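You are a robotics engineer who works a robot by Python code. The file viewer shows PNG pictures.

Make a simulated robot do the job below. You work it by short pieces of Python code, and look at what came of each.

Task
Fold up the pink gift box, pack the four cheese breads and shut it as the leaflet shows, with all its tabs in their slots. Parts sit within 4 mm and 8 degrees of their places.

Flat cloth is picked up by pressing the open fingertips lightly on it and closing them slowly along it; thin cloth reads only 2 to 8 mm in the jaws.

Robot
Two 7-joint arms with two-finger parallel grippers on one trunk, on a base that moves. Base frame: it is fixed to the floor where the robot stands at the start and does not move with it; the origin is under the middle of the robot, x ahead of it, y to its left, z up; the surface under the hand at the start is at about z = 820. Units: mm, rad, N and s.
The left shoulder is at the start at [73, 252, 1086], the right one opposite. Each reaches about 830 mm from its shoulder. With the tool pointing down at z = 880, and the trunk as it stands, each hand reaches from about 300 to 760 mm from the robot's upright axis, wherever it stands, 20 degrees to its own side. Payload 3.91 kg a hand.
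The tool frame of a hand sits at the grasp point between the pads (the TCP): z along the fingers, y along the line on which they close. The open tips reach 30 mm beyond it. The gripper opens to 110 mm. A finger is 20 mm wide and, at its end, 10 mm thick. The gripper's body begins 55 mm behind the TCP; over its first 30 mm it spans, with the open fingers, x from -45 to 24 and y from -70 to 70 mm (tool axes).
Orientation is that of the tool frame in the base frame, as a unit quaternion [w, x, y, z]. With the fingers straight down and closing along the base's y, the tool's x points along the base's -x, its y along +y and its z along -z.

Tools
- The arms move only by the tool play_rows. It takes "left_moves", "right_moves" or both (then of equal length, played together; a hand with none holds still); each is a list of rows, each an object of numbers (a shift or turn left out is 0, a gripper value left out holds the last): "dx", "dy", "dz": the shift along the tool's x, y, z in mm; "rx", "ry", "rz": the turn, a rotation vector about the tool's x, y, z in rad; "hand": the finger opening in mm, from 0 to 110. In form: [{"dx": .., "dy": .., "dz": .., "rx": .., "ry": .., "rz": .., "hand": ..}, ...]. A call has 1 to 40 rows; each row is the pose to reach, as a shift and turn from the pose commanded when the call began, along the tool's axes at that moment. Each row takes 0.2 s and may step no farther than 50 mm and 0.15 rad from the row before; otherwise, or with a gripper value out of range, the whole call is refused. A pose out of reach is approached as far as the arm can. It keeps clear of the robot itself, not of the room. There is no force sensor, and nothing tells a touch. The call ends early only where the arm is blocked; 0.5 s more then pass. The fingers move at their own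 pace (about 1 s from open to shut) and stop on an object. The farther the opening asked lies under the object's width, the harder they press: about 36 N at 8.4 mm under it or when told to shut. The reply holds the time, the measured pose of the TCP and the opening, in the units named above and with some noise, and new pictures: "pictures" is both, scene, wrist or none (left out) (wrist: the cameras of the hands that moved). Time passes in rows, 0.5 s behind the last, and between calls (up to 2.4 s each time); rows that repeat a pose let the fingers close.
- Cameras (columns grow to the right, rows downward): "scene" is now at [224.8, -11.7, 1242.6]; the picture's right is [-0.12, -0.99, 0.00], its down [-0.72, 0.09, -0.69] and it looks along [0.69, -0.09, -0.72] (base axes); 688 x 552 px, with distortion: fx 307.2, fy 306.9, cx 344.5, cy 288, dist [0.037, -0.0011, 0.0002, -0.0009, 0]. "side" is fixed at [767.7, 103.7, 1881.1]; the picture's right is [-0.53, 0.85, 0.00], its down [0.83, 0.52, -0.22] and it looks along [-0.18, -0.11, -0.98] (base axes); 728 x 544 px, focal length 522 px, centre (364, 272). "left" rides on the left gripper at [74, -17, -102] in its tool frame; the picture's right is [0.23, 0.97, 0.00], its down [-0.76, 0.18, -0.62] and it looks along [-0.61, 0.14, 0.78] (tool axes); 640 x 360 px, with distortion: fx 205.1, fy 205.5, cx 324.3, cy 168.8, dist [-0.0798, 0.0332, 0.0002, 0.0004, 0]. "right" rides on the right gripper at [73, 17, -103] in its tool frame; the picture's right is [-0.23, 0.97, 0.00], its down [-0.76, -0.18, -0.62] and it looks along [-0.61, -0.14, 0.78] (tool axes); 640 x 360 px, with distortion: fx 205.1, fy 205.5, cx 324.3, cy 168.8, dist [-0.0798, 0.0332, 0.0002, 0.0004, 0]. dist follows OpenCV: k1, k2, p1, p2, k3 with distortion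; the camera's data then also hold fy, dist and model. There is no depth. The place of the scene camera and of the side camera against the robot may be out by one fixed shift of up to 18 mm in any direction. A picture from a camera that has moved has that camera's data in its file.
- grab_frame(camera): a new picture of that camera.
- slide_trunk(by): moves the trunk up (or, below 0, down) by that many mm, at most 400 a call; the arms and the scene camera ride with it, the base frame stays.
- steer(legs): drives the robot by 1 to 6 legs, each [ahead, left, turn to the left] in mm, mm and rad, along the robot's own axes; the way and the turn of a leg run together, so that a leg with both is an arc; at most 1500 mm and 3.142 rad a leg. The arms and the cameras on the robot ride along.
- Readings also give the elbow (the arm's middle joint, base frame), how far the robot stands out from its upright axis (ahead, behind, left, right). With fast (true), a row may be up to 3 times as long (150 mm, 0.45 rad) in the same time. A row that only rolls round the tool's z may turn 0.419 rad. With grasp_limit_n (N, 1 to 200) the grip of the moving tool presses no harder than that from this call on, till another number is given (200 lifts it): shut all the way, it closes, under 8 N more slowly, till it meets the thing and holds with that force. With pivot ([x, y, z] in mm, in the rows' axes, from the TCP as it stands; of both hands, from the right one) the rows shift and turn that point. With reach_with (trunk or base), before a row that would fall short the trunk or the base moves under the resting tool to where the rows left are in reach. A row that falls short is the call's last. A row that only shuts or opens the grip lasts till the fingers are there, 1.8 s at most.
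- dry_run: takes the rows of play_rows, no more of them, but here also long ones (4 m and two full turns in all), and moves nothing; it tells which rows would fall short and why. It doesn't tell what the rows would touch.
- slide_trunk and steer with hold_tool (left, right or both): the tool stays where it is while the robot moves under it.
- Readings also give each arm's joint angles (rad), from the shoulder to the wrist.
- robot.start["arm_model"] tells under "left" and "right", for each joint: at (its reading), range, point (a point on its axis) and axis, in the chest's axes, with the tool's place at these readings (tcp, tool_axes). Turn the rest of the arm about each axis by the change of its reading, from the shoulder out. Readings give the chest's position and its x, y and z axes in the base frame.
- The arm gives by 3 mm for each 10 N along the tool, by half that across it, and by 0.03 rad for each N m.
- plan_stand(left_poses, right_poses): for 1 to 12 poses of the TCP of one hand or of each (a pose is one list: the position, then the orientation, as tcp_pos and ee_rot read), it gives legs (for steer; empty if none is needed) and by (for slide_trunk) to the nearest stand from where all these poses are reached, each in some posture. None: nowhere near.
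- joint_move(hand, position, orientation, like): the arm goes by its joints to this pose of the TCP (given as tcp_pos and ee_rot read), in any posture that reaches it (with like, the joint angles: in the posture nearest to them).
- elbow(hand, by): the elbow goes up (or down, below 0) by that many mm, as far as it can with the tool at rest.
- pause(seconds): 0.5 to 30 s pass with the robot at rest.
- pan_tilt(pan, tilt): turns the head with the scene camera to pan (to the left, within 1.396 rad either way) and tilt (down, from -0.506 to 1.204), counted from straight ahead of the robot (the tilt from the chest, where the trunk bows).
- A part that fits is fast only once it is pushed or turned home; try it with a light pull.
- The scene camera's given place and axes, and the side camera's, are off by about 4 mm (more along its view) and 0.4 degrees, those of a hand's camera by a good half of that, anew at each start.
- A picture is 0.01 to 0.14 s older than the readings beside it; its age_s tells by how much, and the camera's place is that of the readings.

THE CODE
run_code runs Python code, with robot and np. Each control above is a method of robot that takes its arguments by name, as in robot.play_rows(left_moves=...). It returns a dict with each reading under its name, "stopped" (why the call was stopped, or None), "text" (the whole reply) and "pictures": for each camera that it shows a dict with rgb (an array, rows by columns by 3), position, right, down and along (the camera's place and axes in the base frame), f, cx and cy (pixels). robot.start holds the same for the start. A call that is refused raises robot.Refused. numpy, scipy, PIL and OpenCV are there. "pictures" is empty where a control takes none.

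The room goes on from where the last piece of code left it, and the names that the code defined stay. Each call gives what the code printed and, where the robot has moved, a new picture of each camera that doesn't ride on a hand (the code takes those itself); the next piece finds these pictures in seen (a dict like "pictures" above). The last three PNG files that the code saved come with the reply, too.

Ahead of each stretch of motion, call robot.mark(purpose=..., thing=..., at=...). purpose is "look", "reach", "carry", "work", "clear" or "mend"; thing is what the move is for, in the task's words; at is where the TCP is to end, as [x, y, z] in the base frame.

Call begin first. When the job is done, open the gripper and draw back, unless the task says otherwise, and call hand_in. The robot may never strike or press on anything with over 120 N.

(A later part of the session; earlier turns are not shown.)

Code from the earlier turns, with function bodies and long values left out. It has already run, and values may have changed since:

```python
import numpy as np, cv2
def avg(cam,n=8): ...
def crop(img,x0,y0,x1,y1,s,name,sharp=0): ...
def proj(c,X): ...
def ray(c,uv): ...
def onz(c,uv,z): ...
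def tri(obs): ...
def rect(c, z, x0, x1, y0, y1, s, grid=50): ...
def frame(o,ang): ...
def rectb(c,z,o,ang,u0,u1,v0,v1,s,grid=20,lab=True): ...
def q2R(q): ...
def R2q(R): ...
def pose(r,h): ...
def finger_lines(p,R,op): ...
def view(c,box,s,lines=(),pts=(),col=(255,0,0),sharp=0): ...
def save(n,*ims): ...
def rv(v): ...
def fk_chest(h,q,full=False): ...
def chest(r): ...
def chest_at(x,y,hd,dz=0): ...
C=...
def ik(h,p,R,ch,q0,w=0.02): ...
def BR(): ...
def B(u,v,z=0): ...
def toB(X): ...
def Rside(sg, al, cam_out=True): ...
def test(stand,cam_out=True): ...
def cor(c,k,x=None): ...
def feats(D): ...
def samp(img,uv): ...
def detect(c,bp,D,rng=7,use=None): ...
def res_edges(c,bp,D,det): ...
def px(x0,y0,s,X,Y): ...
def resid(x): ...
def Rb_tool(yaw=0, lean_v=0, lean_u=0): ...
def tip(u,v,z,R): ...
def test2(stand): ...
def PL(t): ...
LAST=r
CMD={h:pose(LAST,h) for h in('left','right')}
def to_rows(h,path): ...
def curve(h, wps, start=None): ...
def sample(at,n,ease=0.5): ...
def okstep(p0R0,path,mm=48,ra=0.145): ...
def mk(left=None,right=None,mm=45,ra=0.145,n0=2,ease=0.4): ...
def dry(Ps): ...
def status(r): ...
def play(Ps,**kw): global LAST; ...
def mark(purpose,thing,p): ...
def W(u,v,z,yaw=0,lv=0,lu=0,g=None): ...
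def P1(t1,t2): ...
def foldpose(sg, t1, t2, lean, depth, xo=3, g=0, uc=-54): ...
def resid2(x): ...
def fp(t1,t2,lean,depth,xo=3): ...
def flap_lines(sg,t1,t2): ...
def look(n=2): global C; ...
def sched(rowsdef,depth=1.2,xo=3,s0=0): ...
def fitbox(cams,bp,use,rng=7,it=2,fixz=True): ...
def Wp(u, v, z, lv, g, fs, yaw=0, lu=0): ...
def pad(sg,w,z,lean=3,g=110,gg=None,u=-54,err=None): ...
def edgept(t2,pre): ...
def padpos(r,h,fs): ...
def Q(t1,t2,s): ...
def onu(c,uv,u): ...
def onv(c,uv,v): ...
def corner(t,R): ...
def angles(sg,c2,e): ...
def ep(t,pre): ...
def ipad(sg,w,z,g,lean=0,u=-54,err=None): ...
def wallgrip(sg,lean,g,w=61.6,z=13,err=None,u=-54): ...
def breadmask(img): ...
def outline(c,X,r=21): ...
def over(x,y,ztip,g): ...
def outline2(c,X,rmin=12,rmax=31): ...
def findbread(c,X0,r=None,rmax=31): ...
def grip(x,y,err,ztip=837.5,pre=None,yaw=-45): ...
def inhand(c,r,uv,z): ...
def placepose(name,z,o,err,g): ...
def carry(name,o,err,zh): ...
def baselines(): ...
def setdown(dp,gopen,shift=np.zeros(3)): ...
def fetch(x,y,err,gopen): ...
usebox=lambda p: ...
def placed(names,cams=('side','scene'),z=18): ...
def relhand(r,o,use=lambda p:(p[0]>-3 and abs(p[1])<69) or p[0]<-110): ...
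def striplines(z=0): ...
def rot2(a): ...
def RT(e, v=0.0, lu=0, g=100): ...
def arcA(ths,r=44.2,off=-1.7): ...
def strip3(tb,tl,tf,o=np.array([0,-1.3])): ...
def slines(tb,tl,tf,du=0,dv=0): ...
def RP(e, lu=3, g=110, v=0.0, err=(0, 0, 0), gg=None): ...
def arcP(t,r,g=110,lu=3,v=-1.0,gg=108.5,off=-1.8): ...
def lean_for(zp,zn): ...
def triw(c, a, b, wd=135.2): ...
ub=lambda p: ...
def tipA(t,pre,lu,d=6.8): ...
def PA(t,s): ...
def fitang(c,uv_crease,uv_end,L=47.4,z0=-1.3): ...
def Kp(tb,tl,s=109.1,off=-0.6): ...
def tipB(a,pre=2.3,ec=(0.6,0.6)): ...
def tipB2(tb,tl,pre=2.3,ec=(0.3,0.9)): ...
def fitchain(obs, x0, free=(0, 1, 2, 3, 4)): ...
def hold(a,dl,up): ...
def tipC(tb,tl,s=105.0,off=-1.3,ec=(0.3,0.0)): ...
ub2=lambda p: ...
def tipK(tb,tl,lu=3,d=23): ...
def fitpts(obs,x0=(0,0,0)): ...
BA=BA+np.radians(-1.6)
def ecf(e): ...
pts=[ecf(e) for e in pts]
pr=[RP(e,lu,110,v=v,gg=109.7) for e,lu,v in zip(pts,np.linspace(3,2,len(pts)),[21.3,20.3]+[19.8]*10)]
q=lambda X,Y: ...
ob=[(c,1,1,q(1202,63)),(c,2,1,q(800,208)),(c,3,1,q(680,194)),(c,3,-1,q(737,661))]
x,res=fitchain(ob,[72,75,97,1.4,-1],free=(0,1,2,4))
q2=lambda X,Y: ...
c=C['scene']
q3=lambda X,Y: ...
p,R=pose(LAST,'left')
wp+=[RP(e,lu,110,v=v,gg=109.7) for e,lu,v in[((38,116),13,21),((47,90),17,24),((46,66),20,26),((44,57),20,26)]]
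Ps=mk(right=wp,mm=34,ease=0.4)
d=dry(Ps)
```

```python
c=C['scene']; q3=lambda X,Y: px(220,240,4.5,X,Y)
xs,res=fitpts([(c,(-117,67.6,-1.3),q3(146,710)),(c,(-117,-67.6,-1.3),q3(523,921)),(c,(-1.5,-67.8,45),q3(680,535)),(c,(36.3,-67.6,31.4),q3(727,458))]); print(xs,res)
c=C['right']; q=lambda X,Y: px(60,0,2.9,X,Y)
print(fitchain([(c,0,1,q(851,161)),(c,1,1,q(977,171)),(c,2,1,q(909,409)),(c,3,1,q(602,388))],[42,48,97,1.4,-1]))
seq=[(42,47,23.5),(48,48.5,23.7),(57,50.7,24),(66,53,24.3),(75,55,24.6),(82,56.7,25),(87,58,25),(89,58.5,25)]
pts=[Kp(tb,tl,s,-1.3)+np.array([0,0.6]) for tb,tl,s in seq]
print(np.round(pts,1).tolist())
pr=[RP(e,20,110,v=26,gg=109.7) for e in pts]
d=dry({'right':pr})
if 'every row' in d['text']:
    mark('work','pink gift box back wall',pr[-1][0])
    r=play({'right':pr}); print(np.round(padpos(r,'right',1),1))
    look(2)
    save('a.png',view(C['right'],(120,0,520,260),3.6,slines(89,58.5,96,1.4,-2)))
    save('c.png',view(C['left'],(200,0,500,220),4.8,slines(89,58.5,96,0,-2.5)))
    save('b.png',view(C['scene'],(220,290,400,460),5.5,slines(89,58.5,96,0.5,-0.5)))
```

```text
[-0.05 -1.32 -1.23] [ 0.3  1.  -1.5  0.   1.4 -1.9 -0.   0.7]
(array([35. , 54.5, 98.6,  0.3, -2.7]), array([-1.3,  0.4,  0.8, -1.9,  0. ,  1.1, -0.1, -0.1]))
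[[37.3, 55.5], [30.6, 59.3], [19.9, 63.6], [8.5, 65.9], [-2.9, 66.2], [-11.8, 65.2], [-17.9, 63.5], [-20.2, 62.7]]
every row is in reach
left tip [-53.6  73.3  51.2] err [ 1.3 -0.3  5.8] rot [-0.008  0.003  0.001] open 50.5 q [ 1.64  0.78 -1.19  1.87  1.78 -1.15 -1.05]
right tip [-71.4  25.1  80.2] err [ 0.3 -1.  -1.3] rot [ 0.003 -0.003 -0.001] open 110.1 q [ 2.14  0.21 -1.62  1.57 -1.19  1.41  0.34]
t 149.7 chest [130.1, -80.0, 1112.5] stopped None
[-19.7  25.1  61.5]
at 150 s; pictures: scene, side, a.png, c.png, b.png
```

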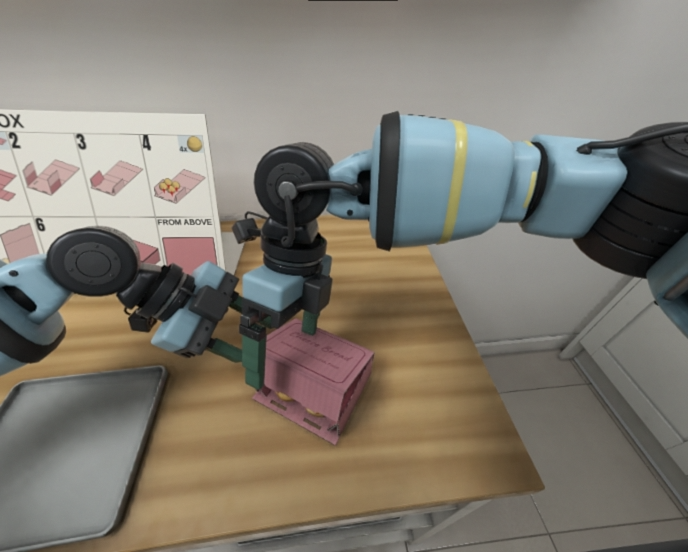

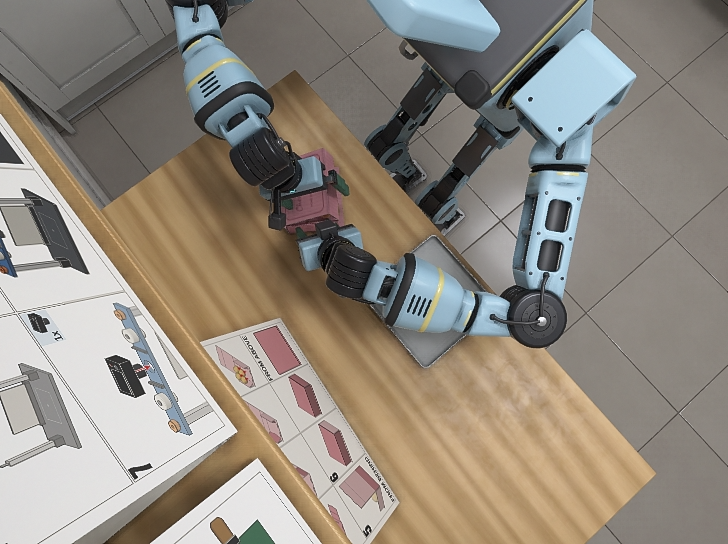

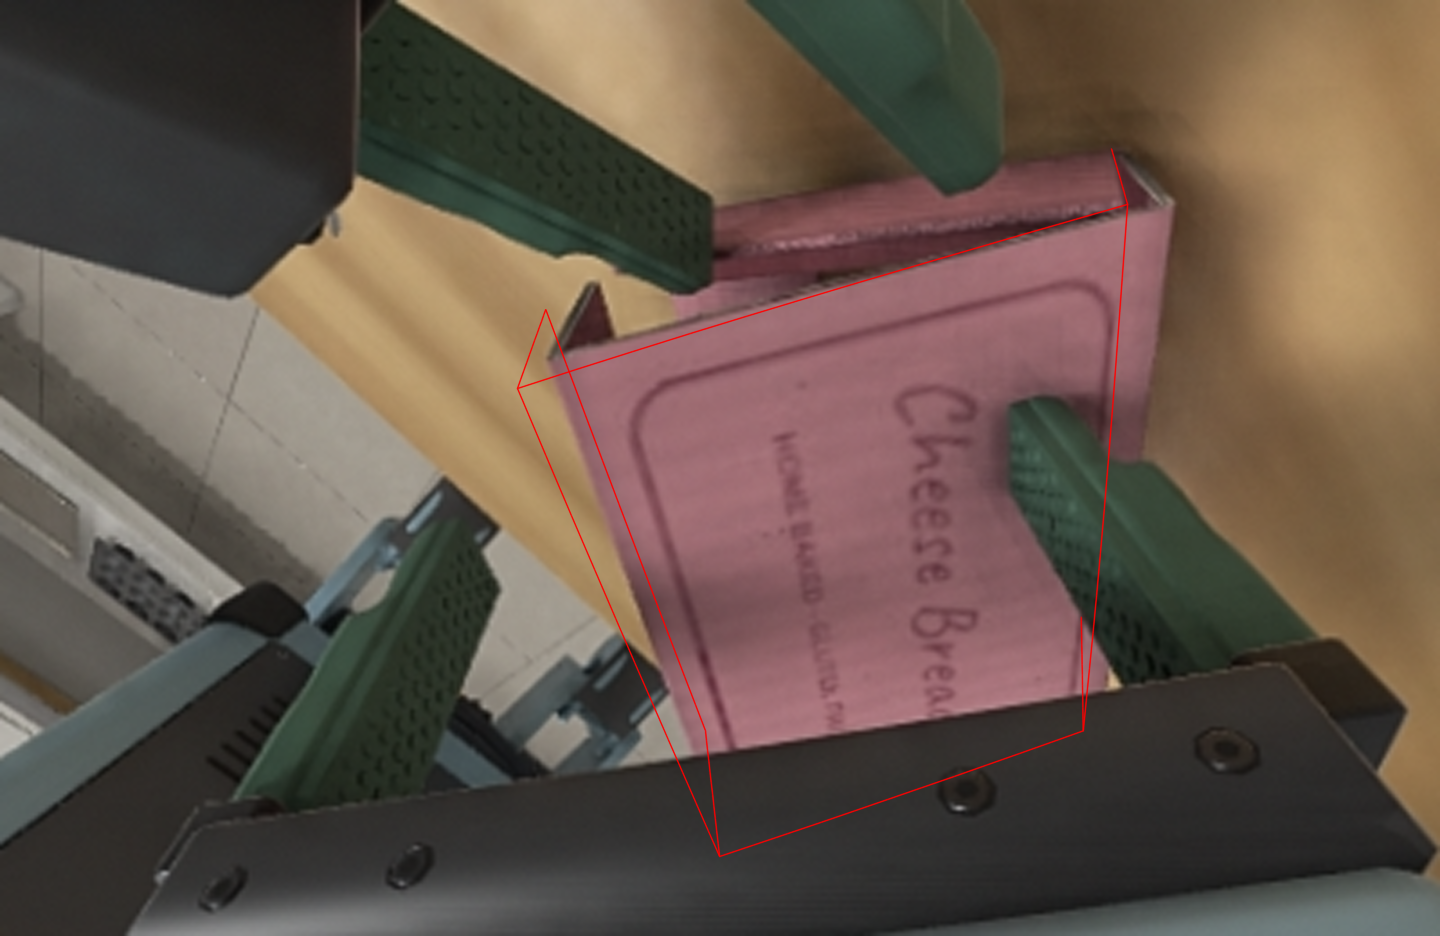

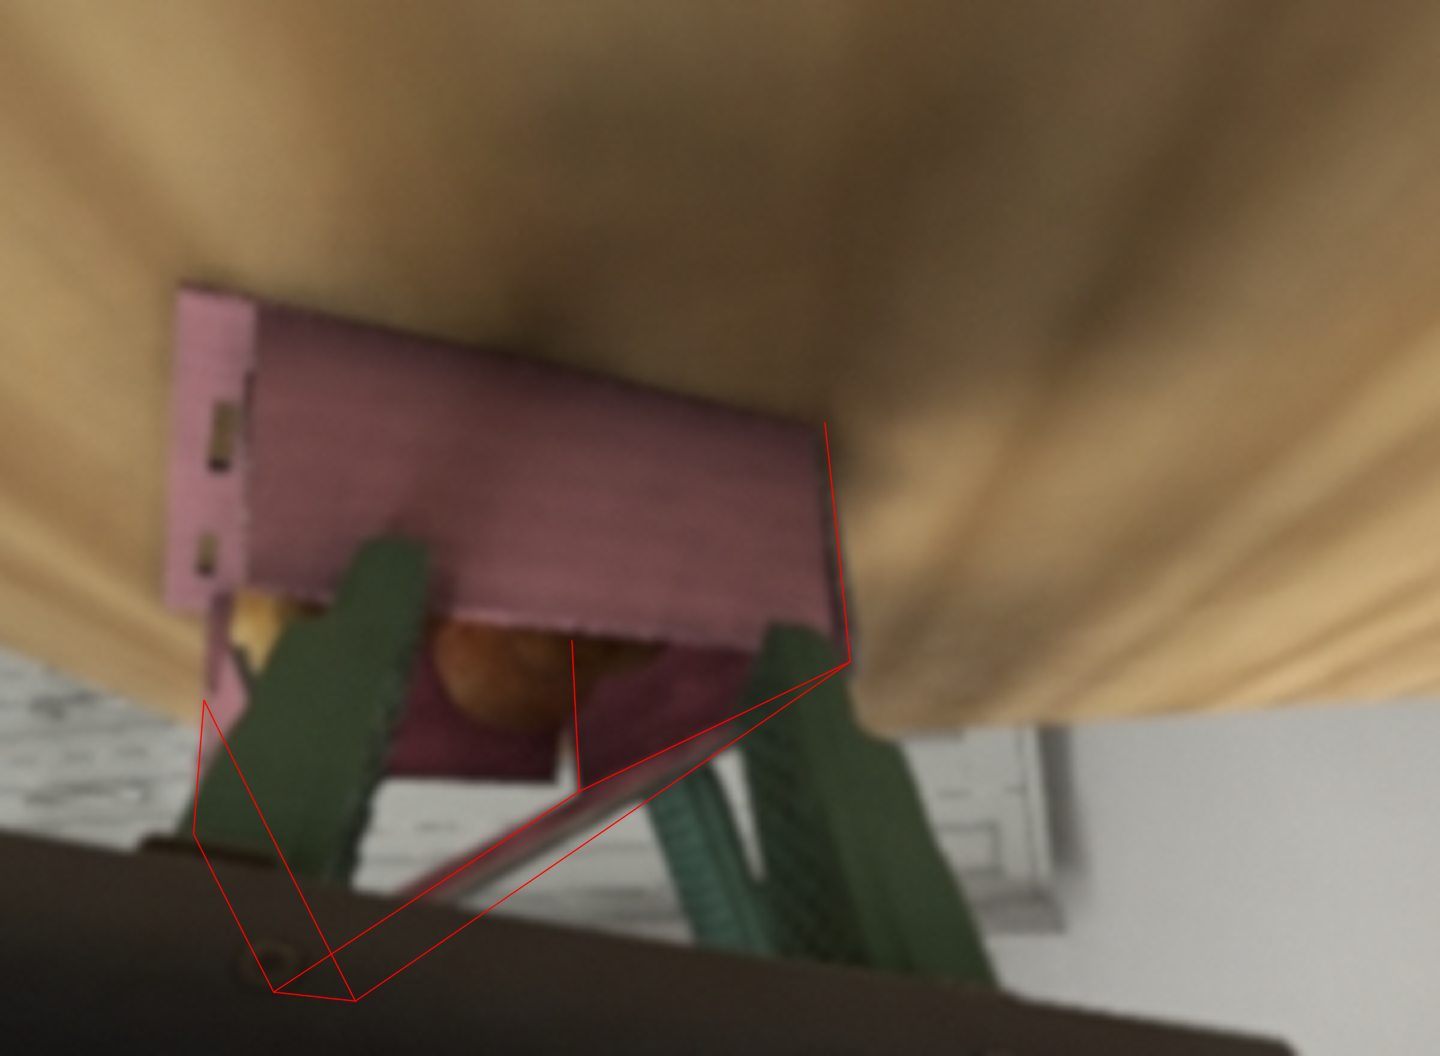

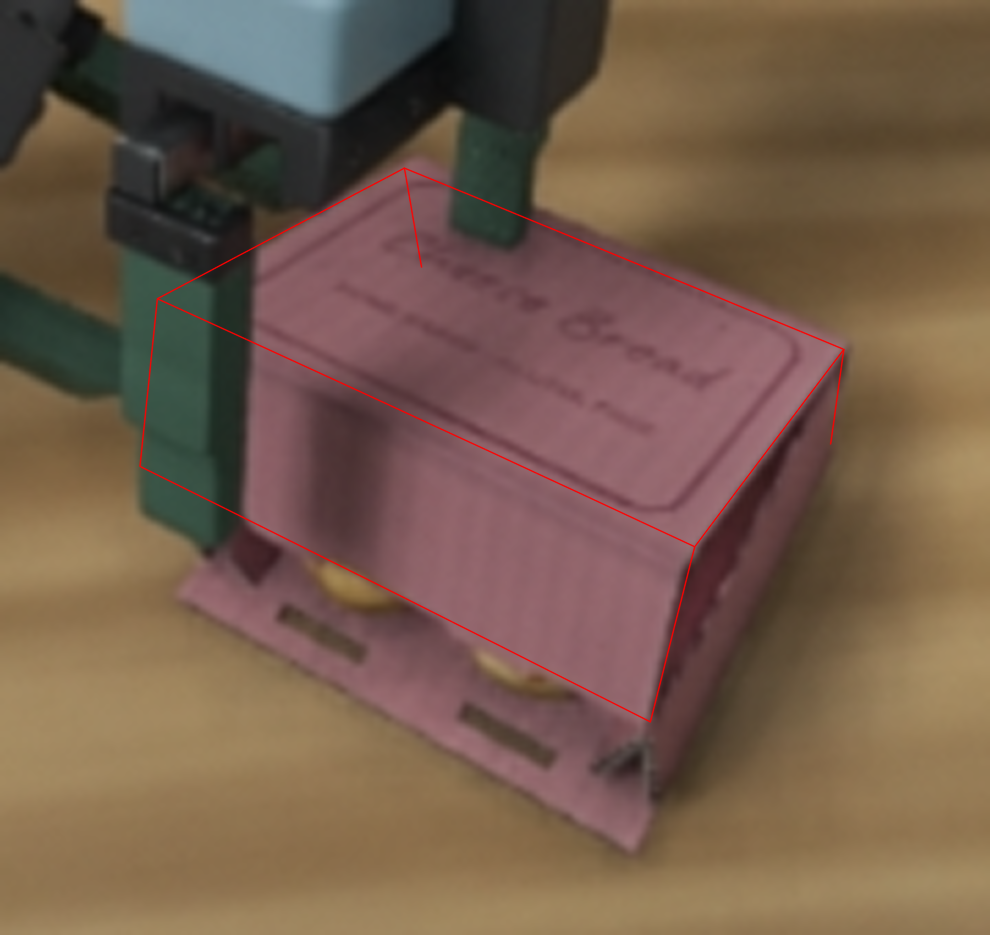

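```python
c=C['scene']; q3=lambda X,Y: px(220,290,5.5,X,Y)
xs,res=fitpts([(c,(-117,67.6,-1.3),q3(175,597)),(c,(-117,-67.6,-1.3),q3(637,853)),(c,(-106,-67.8,45),q3(643,741)),(c,(-107.6,28.3,-1),q3(321,632)),(c,(-107.6,-28.3,-1),q3(507,733))]); print(xs,res)
BO=B(-0.3,-2.8,0); BA=BA+np.radians(-1.75)
print('frame moved')
xs,res=fitpts([(c,(-117,67.6,-1.3),q3(175,597)),(c,(-117,-67.6,-1.3),q3(637,853)),(c,(-106,-67.8,45),q3(643,741)),(c,(-107.6,28.3,-1),q3(321,632)),(c,(-107.6,-28.3,-1),q3(507,733))]); print(xs,res)
x,res=fitchain([(c,1,-1,q3(845,350)),(c,1,1,q3(417,160)),(c,2,-1,q3(686,566)),(c,3,-1,q3(648,724))],[88,64,96,0.3,0.8],free=(0,1,2,4)); print('scene',x,res,np.round(strip3(*x[:3]),1).tolist())
c=C['right']; q=lambda X,Y: px(120,0,3.6,X,Y)
x,res=fitchain([(c,0,1,q(1124,154)),(c,1,1,q(1169,203)),(c,2,1,q(553,357)),(c,3,1,q(594,285))],[88,64,96,1.4,-1]); print('right',x,res,np.round(strip3(*x[:3]),1).tolist())
c=C['left']; q2=lambda X,Y: px(200,0,4.8,X,Y)
print('left box',fitpts([(c,(-117,67.6,0),q2(178,288)),(c,(-117,-67.6,0),q2(162,611)),(c,(-106,67.6,0),q2(256,302)),(c,(-1.5,-67.8,45),q2(556,781)),(c,(-106,-67.8,45),q2(203,770))][:4]))
print(np.round(padpos(LAST,'right',1),1))
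save('a.png',view(C['left'],(225,95,285,175),12),view(C['left'],(345,70,400,175),9))
save('b.png',view(C['scene'],(315,400,360,455),16),view(C['side'],(300,140,360,245),8.3))
```

```text
[-0.41 -1.3  -1.43] [ 0.5  0.2 -1.7 -0.1  0.9 -0.7  0.1  0.2  0.1  0.6]
frame moved
[-0.16  1.49  0.32] [ 0.5  0.2 -1.7 -0.1  0.9 -0.7  0.1  0.2  0.1  0.6]
scene [86.  64.4 98.7  0.3  0.3] [ 0.7  0.3  0.4  0.1 -0.6 -0.1 -0.3 -0.2] [[0.0, -1.3], [3.4, 47.5], [-90.3, 100.7], [-107.2, 56.4]]
right [83.9 67.9 98.1  2.2 -0. ] [-0.1 -0.3  0.8  1.  -0.6  0.6 -0.3 -1.3] [[0.0, -1.3], [5.2, 47.3], [-89.8, 98.3], [-106.1, 53.8]]
left box (array([-1.94, -1.45,  0.06]), array([ 0.1,  0.1, -0. , -1.8, -0.3,  0.5,  0.3,  0.3]))
[-20.2  27.3  61.5]
at 150 s; pictures: a.png, b.png
```

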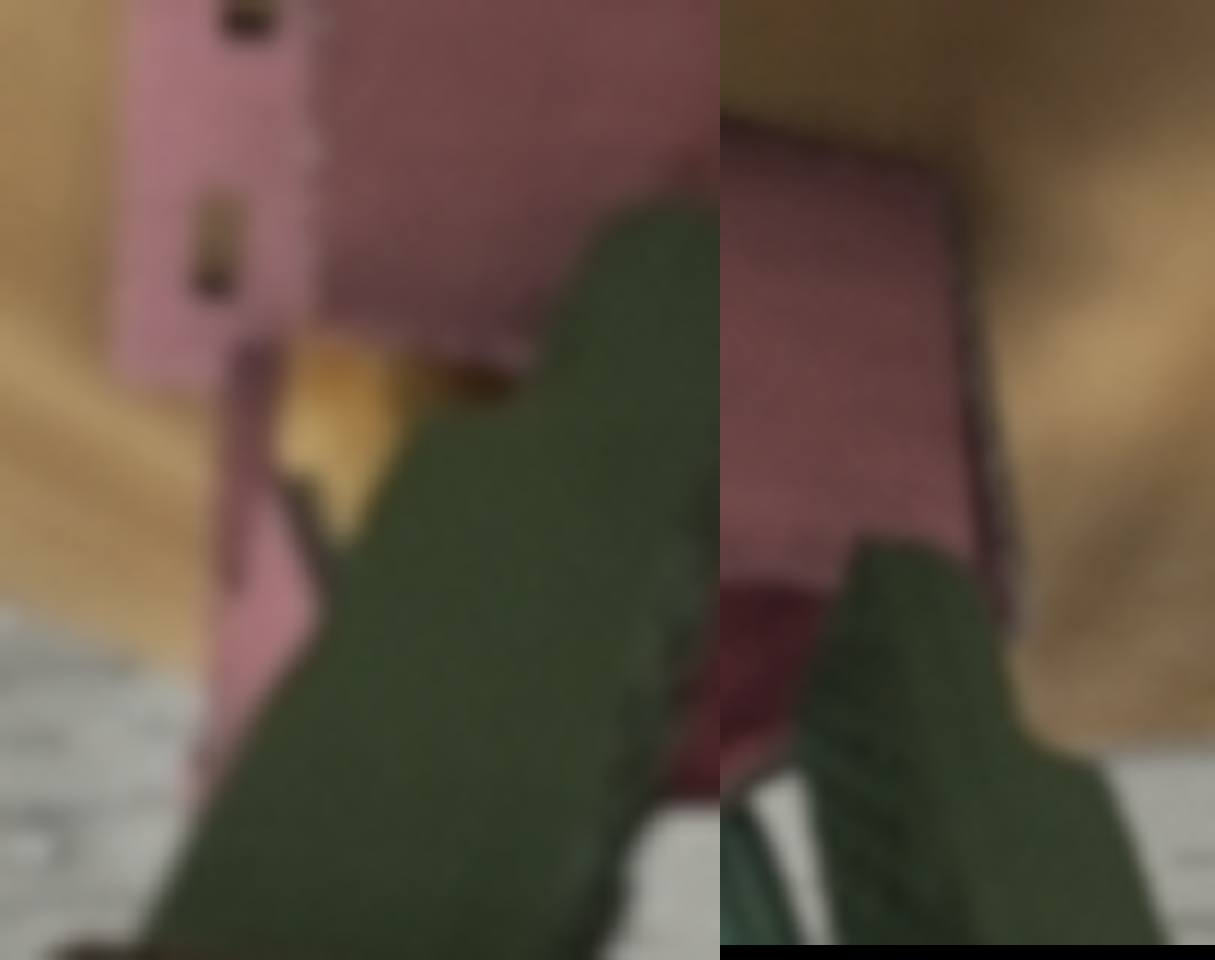

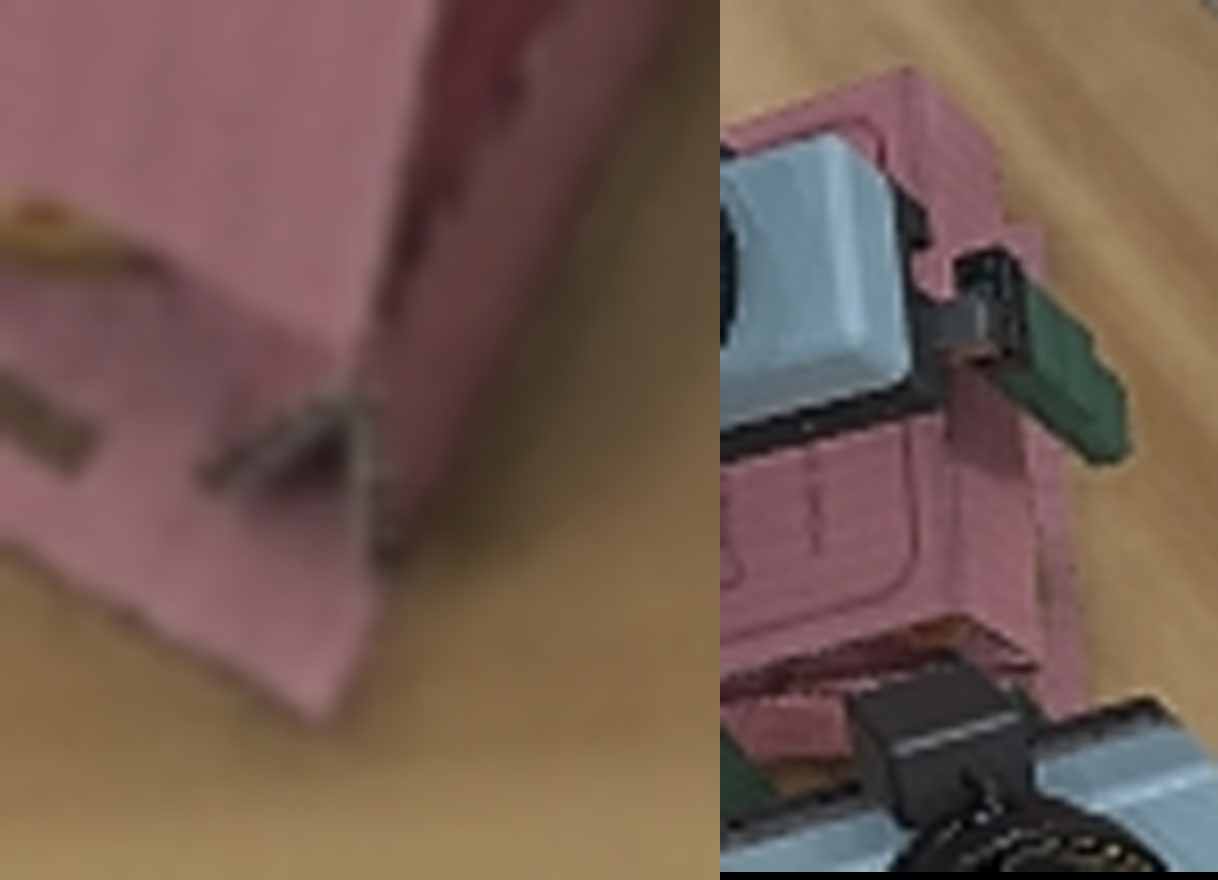

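```python
p0=toB(CMD['right'][0]+CMD['right'][1]@[0,109.7/2,30]); print(np.round(p0,1))
pts=[((-24.3,61.9),20),((-26.8,60.8),19),((-28.0,59.2),17.5),((-28.8,57.3),15.5)]
pr=[RP(e,lu,110,v=p0[1]-0.3,gg=109.7) for e,lu in pts]
mark('work','pink gift box lid',RP((-29,47),0,110,v=28)[0])
r=play({'right':pr}); print(np.round(padpos(r,'right',1),1))
look(2)
save('a.png',view(C['right'],(120,0,520,260),3.6,slines(90,73,98,2,0)))
save('c.png',view(C['left'],(200,30,420,200),6.5))
save('b.png',view(C['scene'],(220,290,400,460),5.5,slines(90,73,98,0,1)))
```

```text
[-20.8  28.2  62.7]
left tip [-55.7  74.5  51.1] err [ 1.3 -0.2  5.7] rot [-0.008  0.003  0.001] open 50.5 q [ 1.64  0.78 -1.19  1.87  1.78 -1.15 -1.05]
right tip [-82.7  28.9  71.9] err [-1.1  1.1 -0.1] rot [-0.004 -0.003 -0.004] open 109.9 q [ 2.17  0.18 -1.66  1.62 -1.25  1.38  0.45]
t 150.9 chest [130.0, -79.9, 1112.5] stopped None
[-29.7  28.7  57.3]
at 151 s; pictures: scene, side, a.png, c.png, b.png
```

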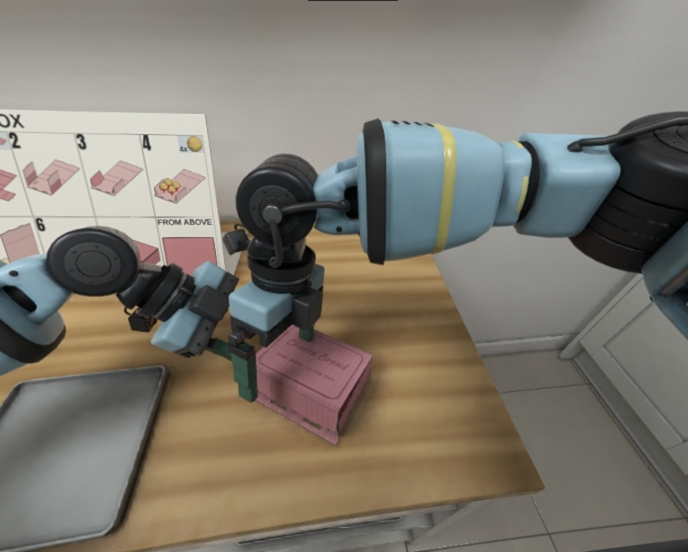

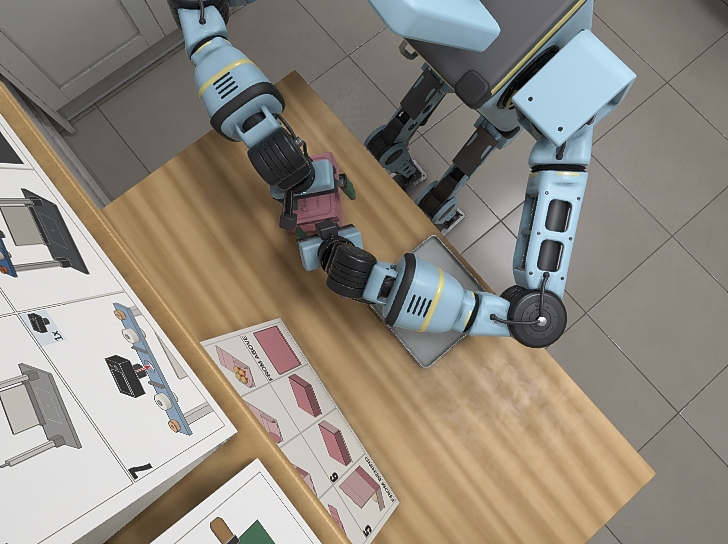

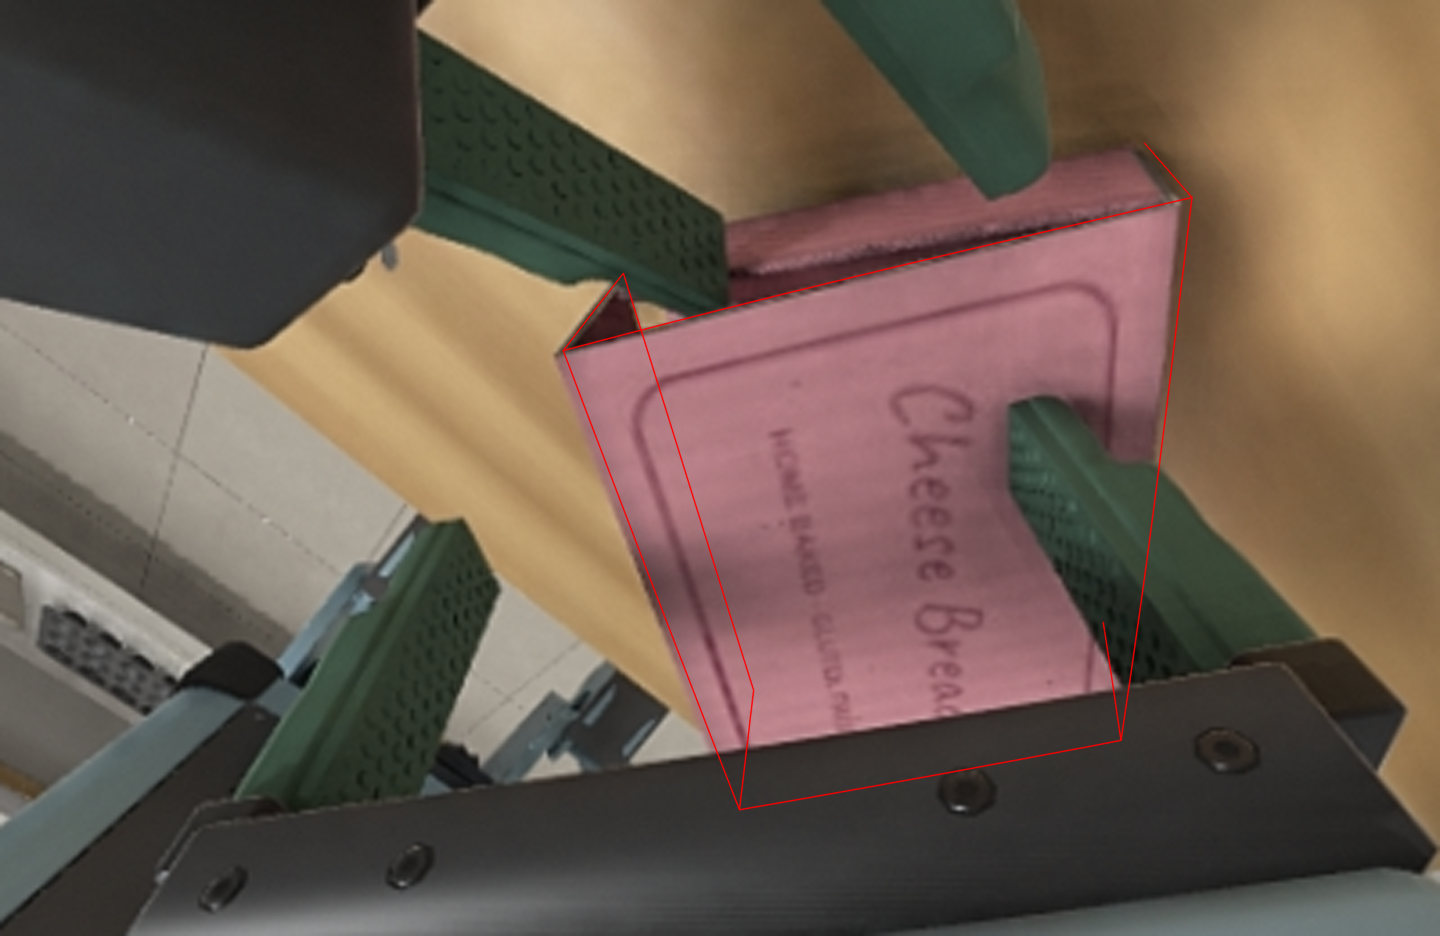

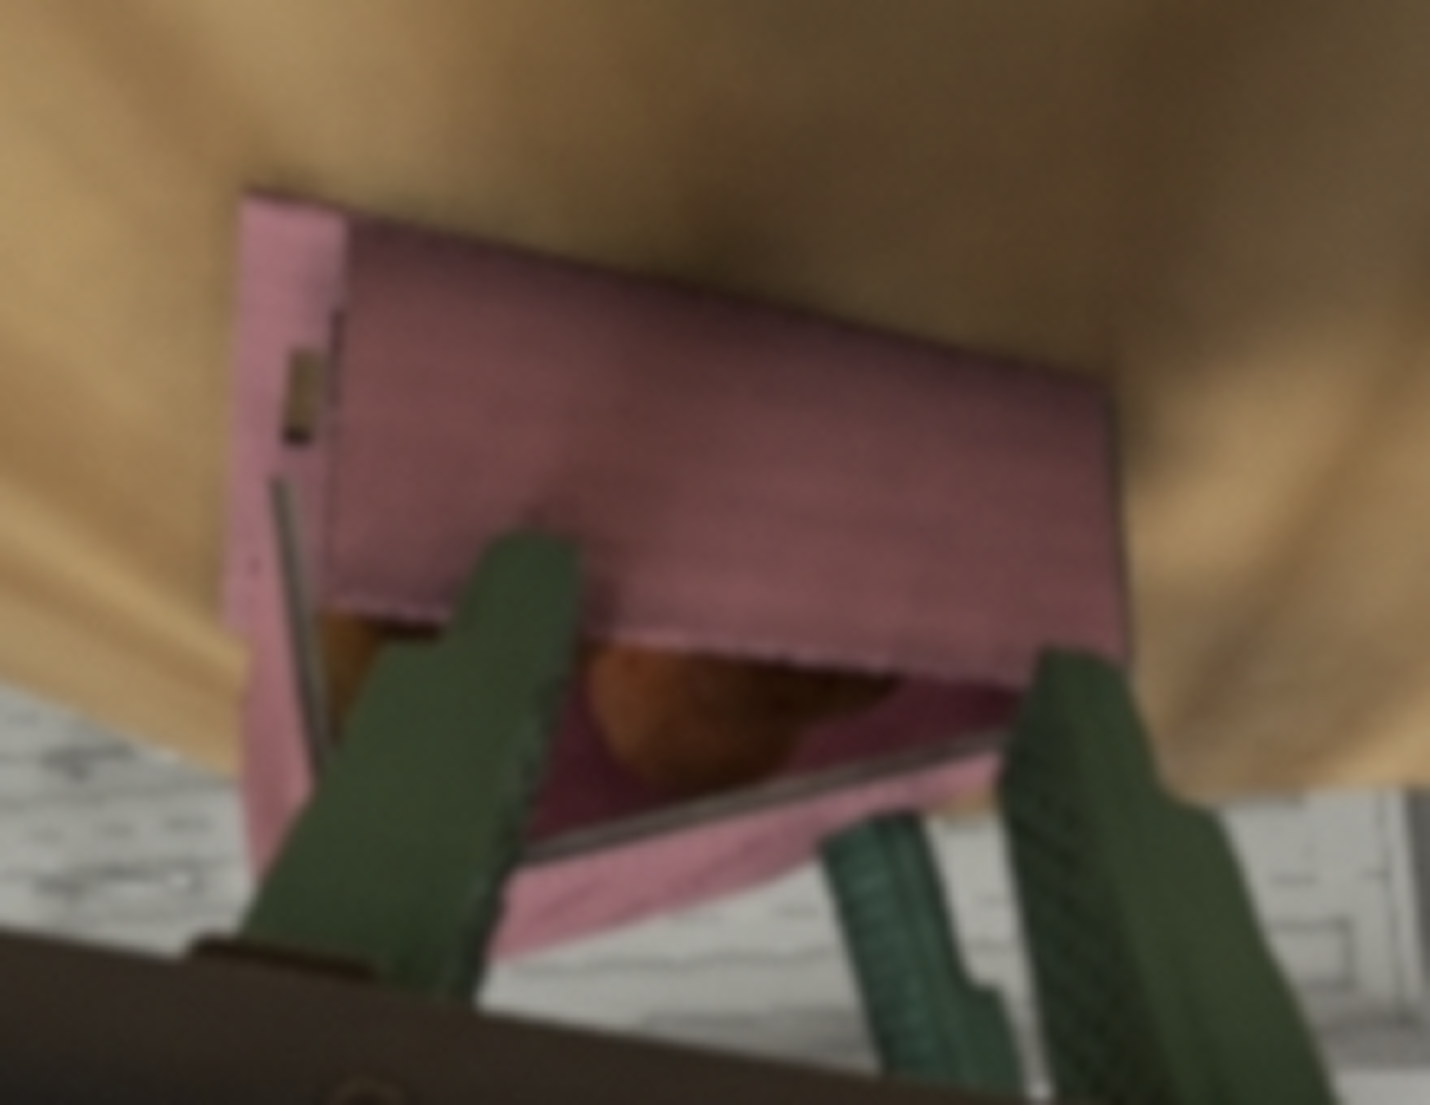

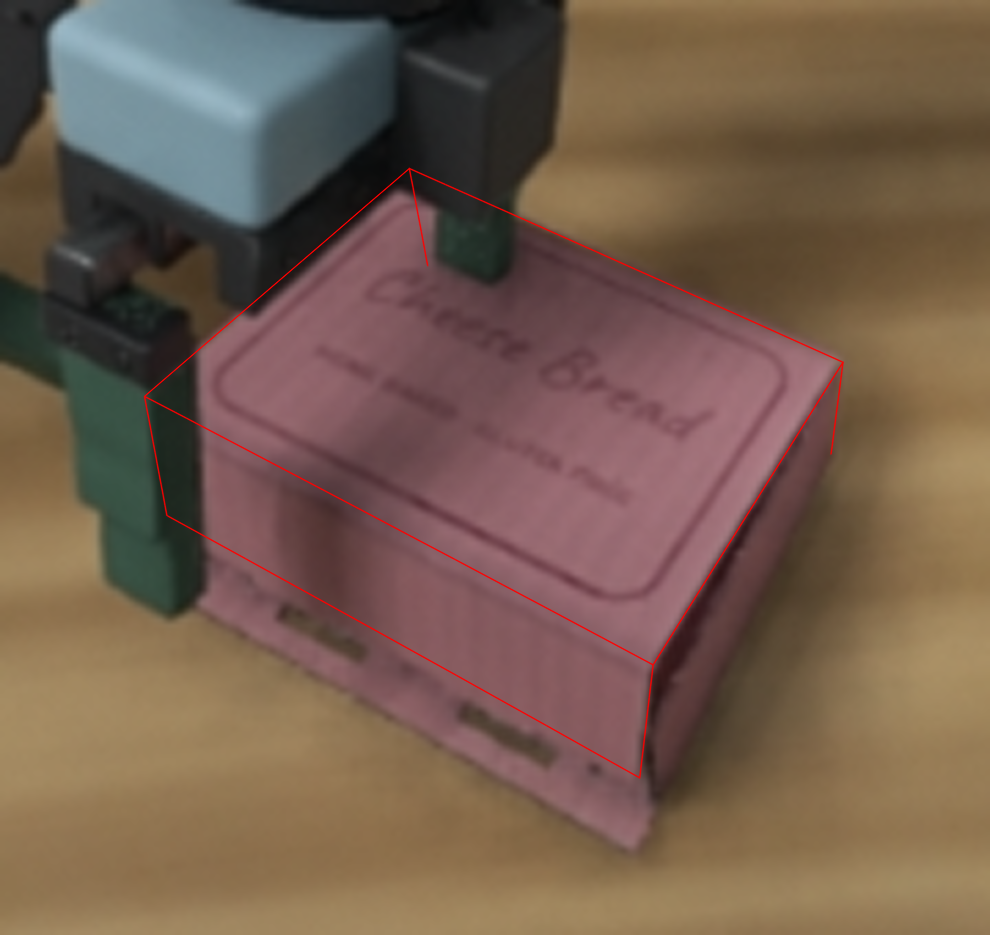

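```python
pL,RL=CMD['left']
dl=[(0,0.3,5.0),(0,2.5,8.5),(0,14,10),(0,32,13),(0,48,16),(0,56,18),(0,58,18.5)]
pl=[(pL+BR()@np.array(d,float),RL,51) for d in dl]
vR=toB(CMD['right'][0])[1]
pts=[((-28.8,57.3),15.5)]*3+[((-29.0,56.3),13.5),((-29.3,54.5),10),((-29.6,52.6),6.5),((-29.7,51.6),4.5)]
pr=[RP(e,lu,110,v=vR,gg=109.7) for e,lu in pts]
d=dry({'left':pl,'right':pr})
if 'every row' in d['text']:
    mark('work','pink gift box lid',RP((-30,47),0,110,v=28)[0])
    r=play({'left':pl,'right':pr}); print(np.round(padpos(r,'right',1),1))
    look(3)
    save('a.png',view(C['right'],(160,0,520,260),3.8,slines(90,85,94,2,0)))
    save('c.png',view(C['left'],(230,50,400,170),8.5))
    save('b.png',view(C['scene'],(235,320,385,455),7))
```

```text
every row is in reach
left tip [-55.3 131.6  64.9] err [ 1.7 -1.2  1.1] rot [-0.001  0.001 -0.001] open 51.0 q [ 1.65  0.82 -1.13  1.75  1.86 -1.25 -1.2 ]
right tip [-85.4  28.4  55.9] err [-1.1  0.5 -0. ] rot [ 0.001 -0.001  0.001] open 109.7 q [ 2.22  0.11 -1.73  1.69 -1.39  1.37  0.58]
t 152.7 chest [130.3, -80.0, 1112.5] stopped None
[-30.8  28.5  51.6]
at 153 s; pictures: scene, side, a.png, c.png, b.png
```

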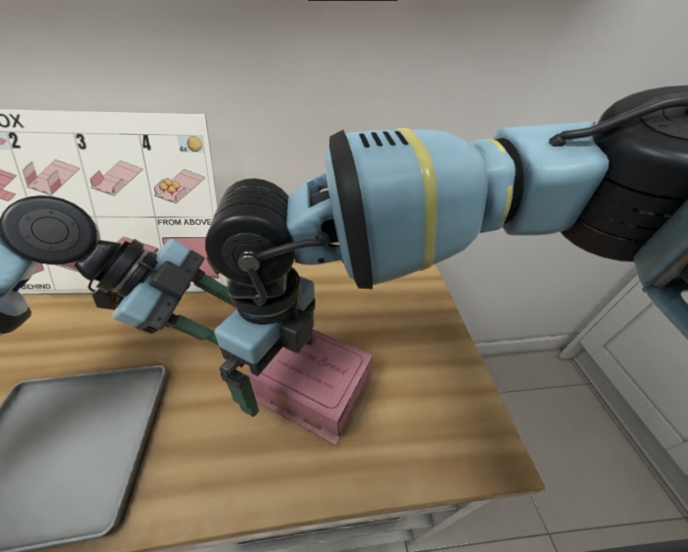

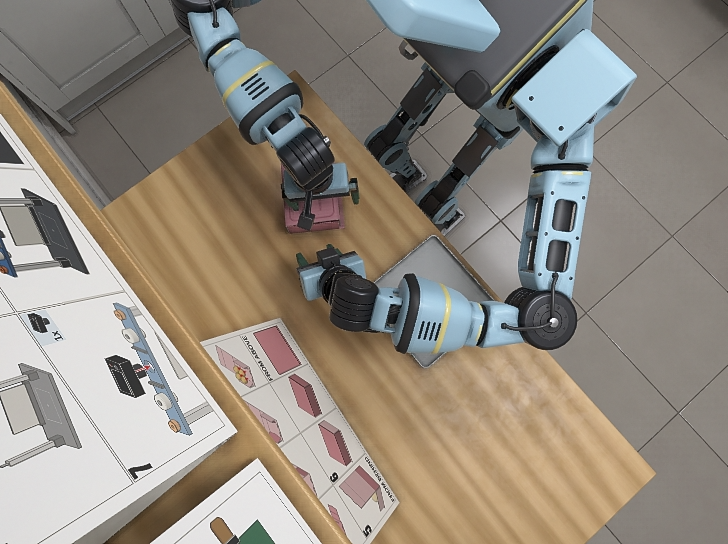

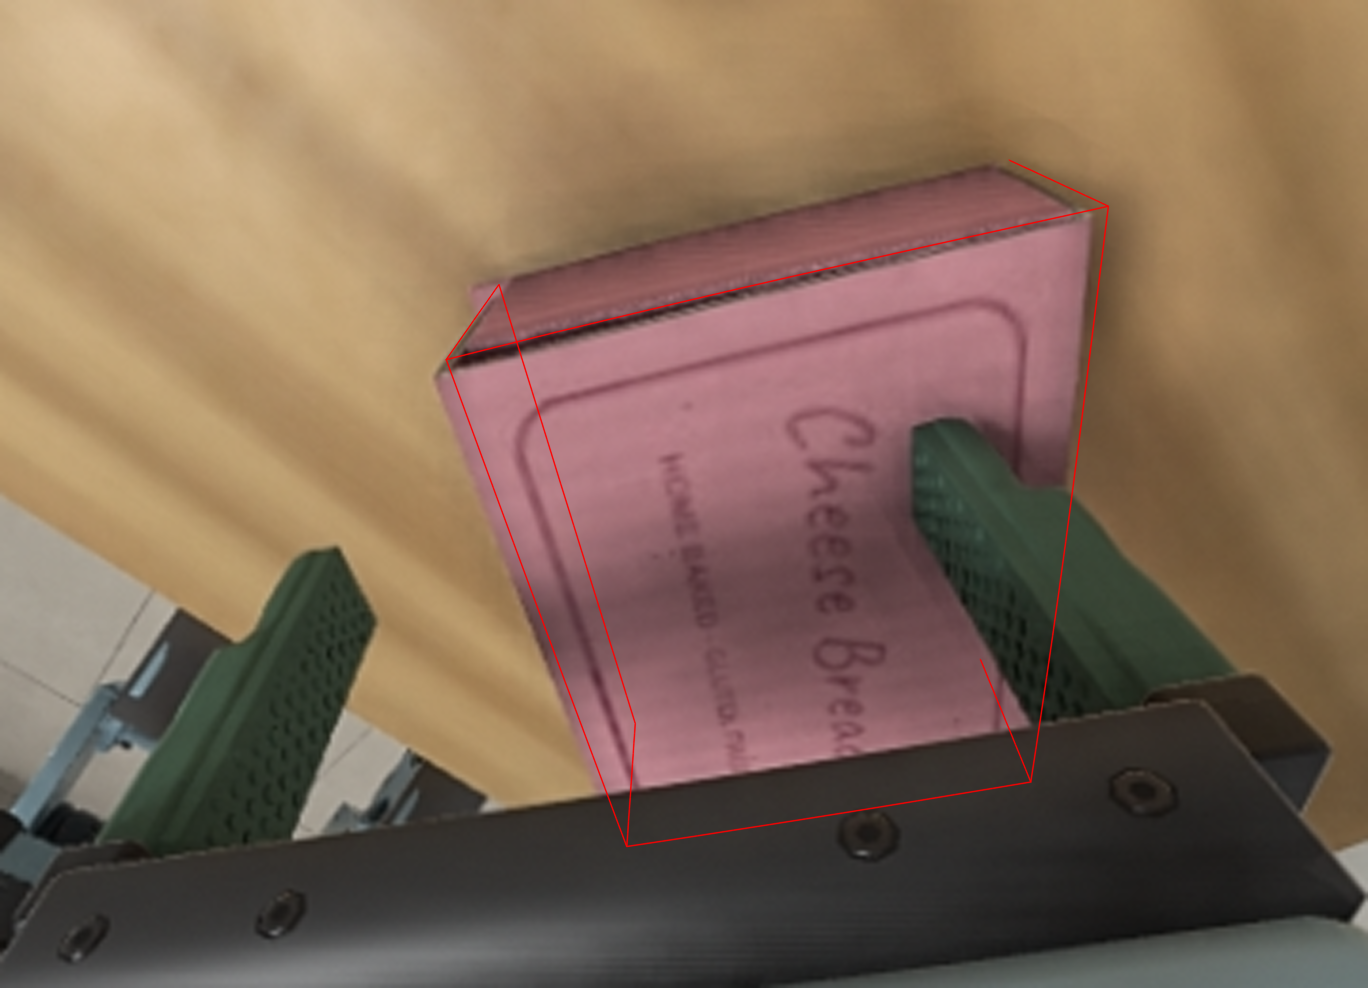

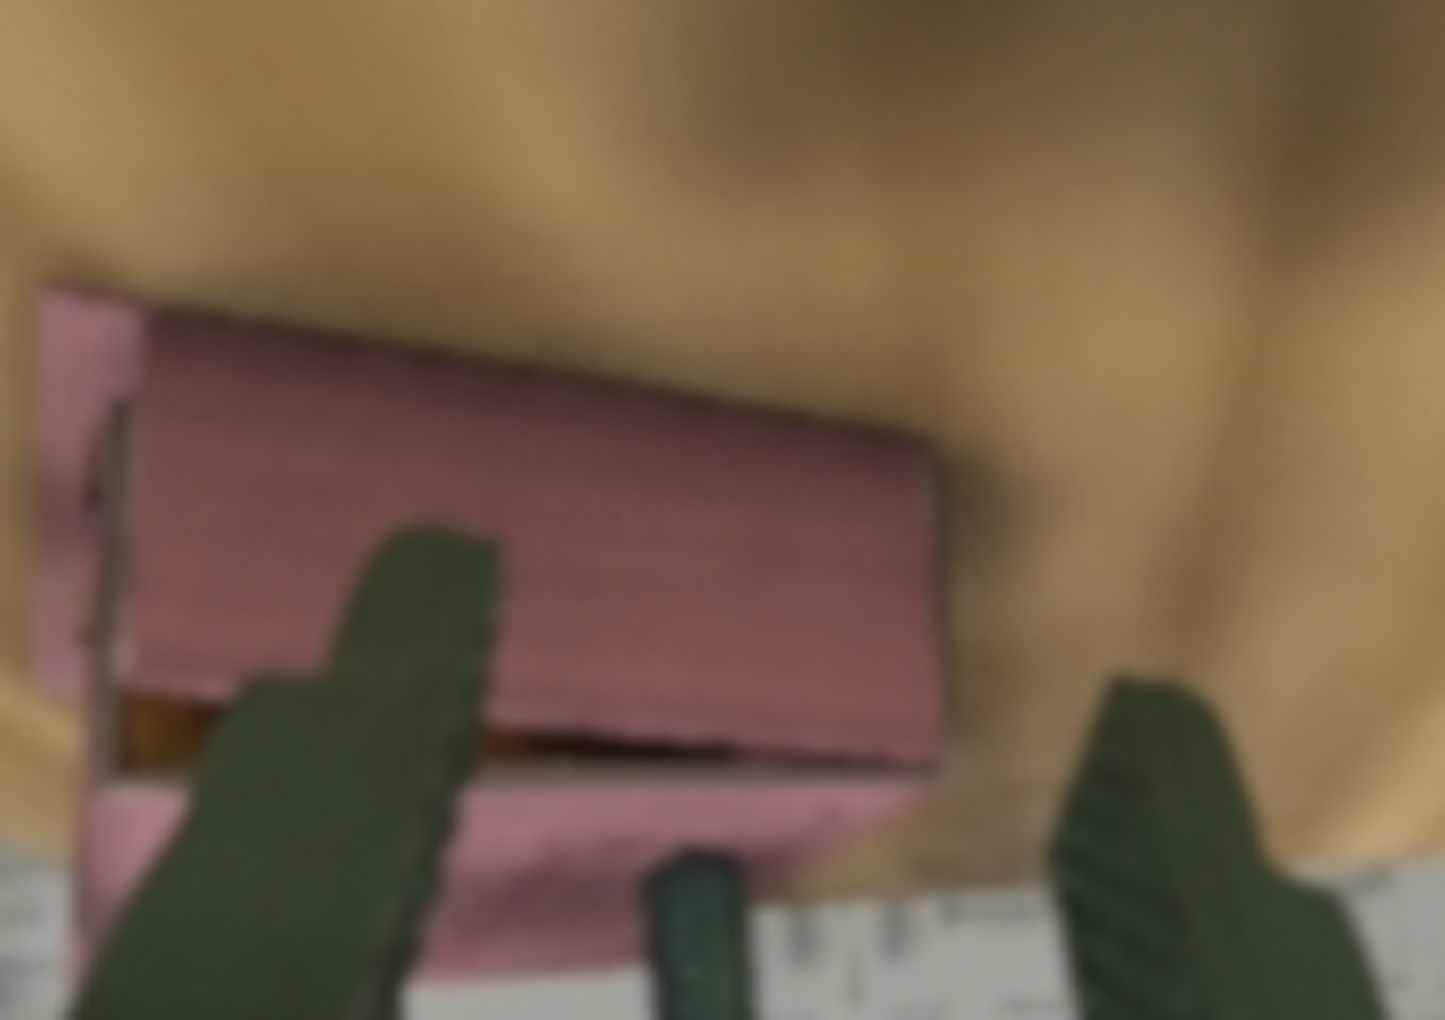

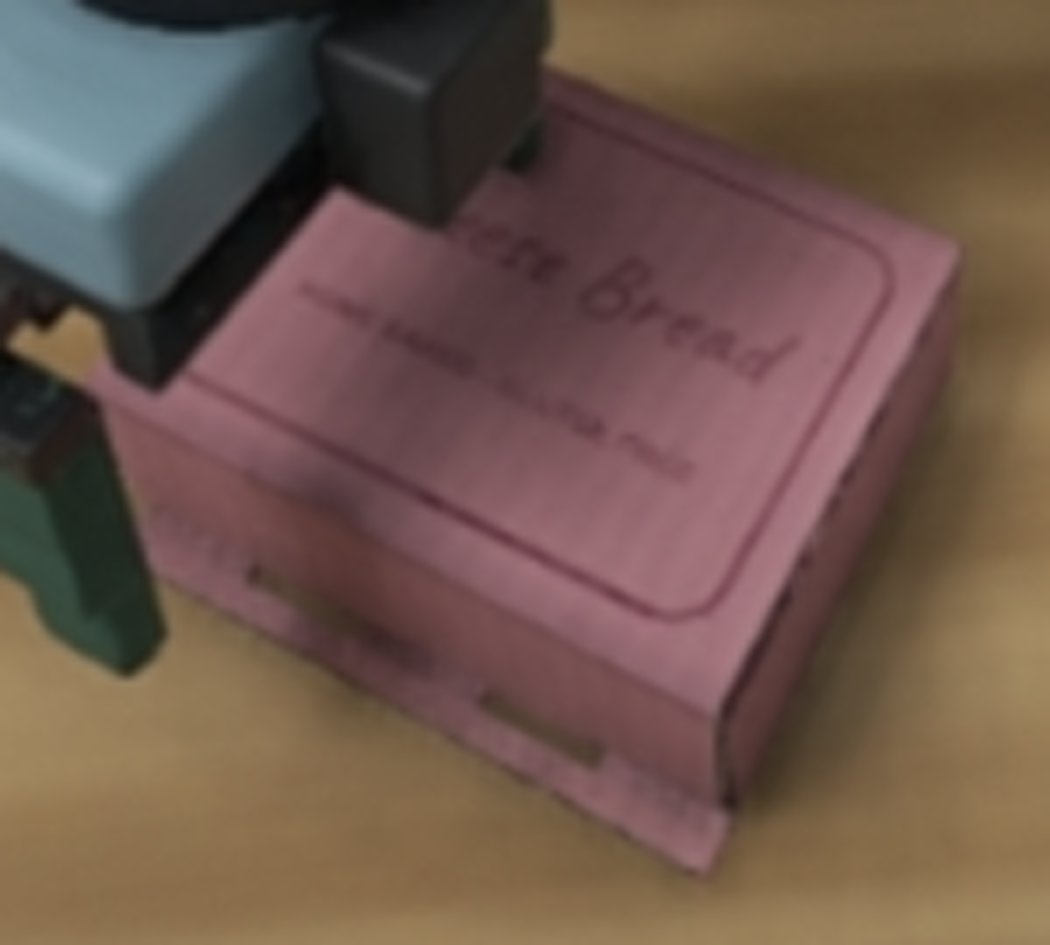

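```python
pts=[((-29.7,50.2),2.3),((-29.7,48.6),0.6),((-29.7,46.6),0),((-29.7,45.0),0)]
pr=[RP(e,lu,110,v=vR,gg=109.7) for e,lu in pts]
r=play({'right':pr}); print(np.round(padpos(r,'right',1),1))
look(3)
save('a.png',view(C['right'],(160,0,520,260),3.8))
save('c.png',view(C['left'],(230,50,400,170),8.5))
save('b.png',view(C['scene'],(235,320,385,455),7))
```

```text
left tip [-56.5 132.4  65.1] err [ 0.4 -0.4  1.3] rot [ 0.001  0.    -0.   ] open 51.0 q [ 1.65  0.82 -1.13  1.75  1.86 -1.25 -1.2 ]
right tip [-86.3  28.7  49.2] err [-2.1  0.8  4.2] rot [ 0.001 -0.011 -0.004] open 109.6 q [ 2.24  0.07 -1.76  1.71 -1.45  1.38  0.65]
t 153.9 chest [129.9, -79.9, 1112.6] stopped None
[-31.5  28.5  49.8]
at 154 s; pictures: scene, side, a.png, c.png, b.png
```

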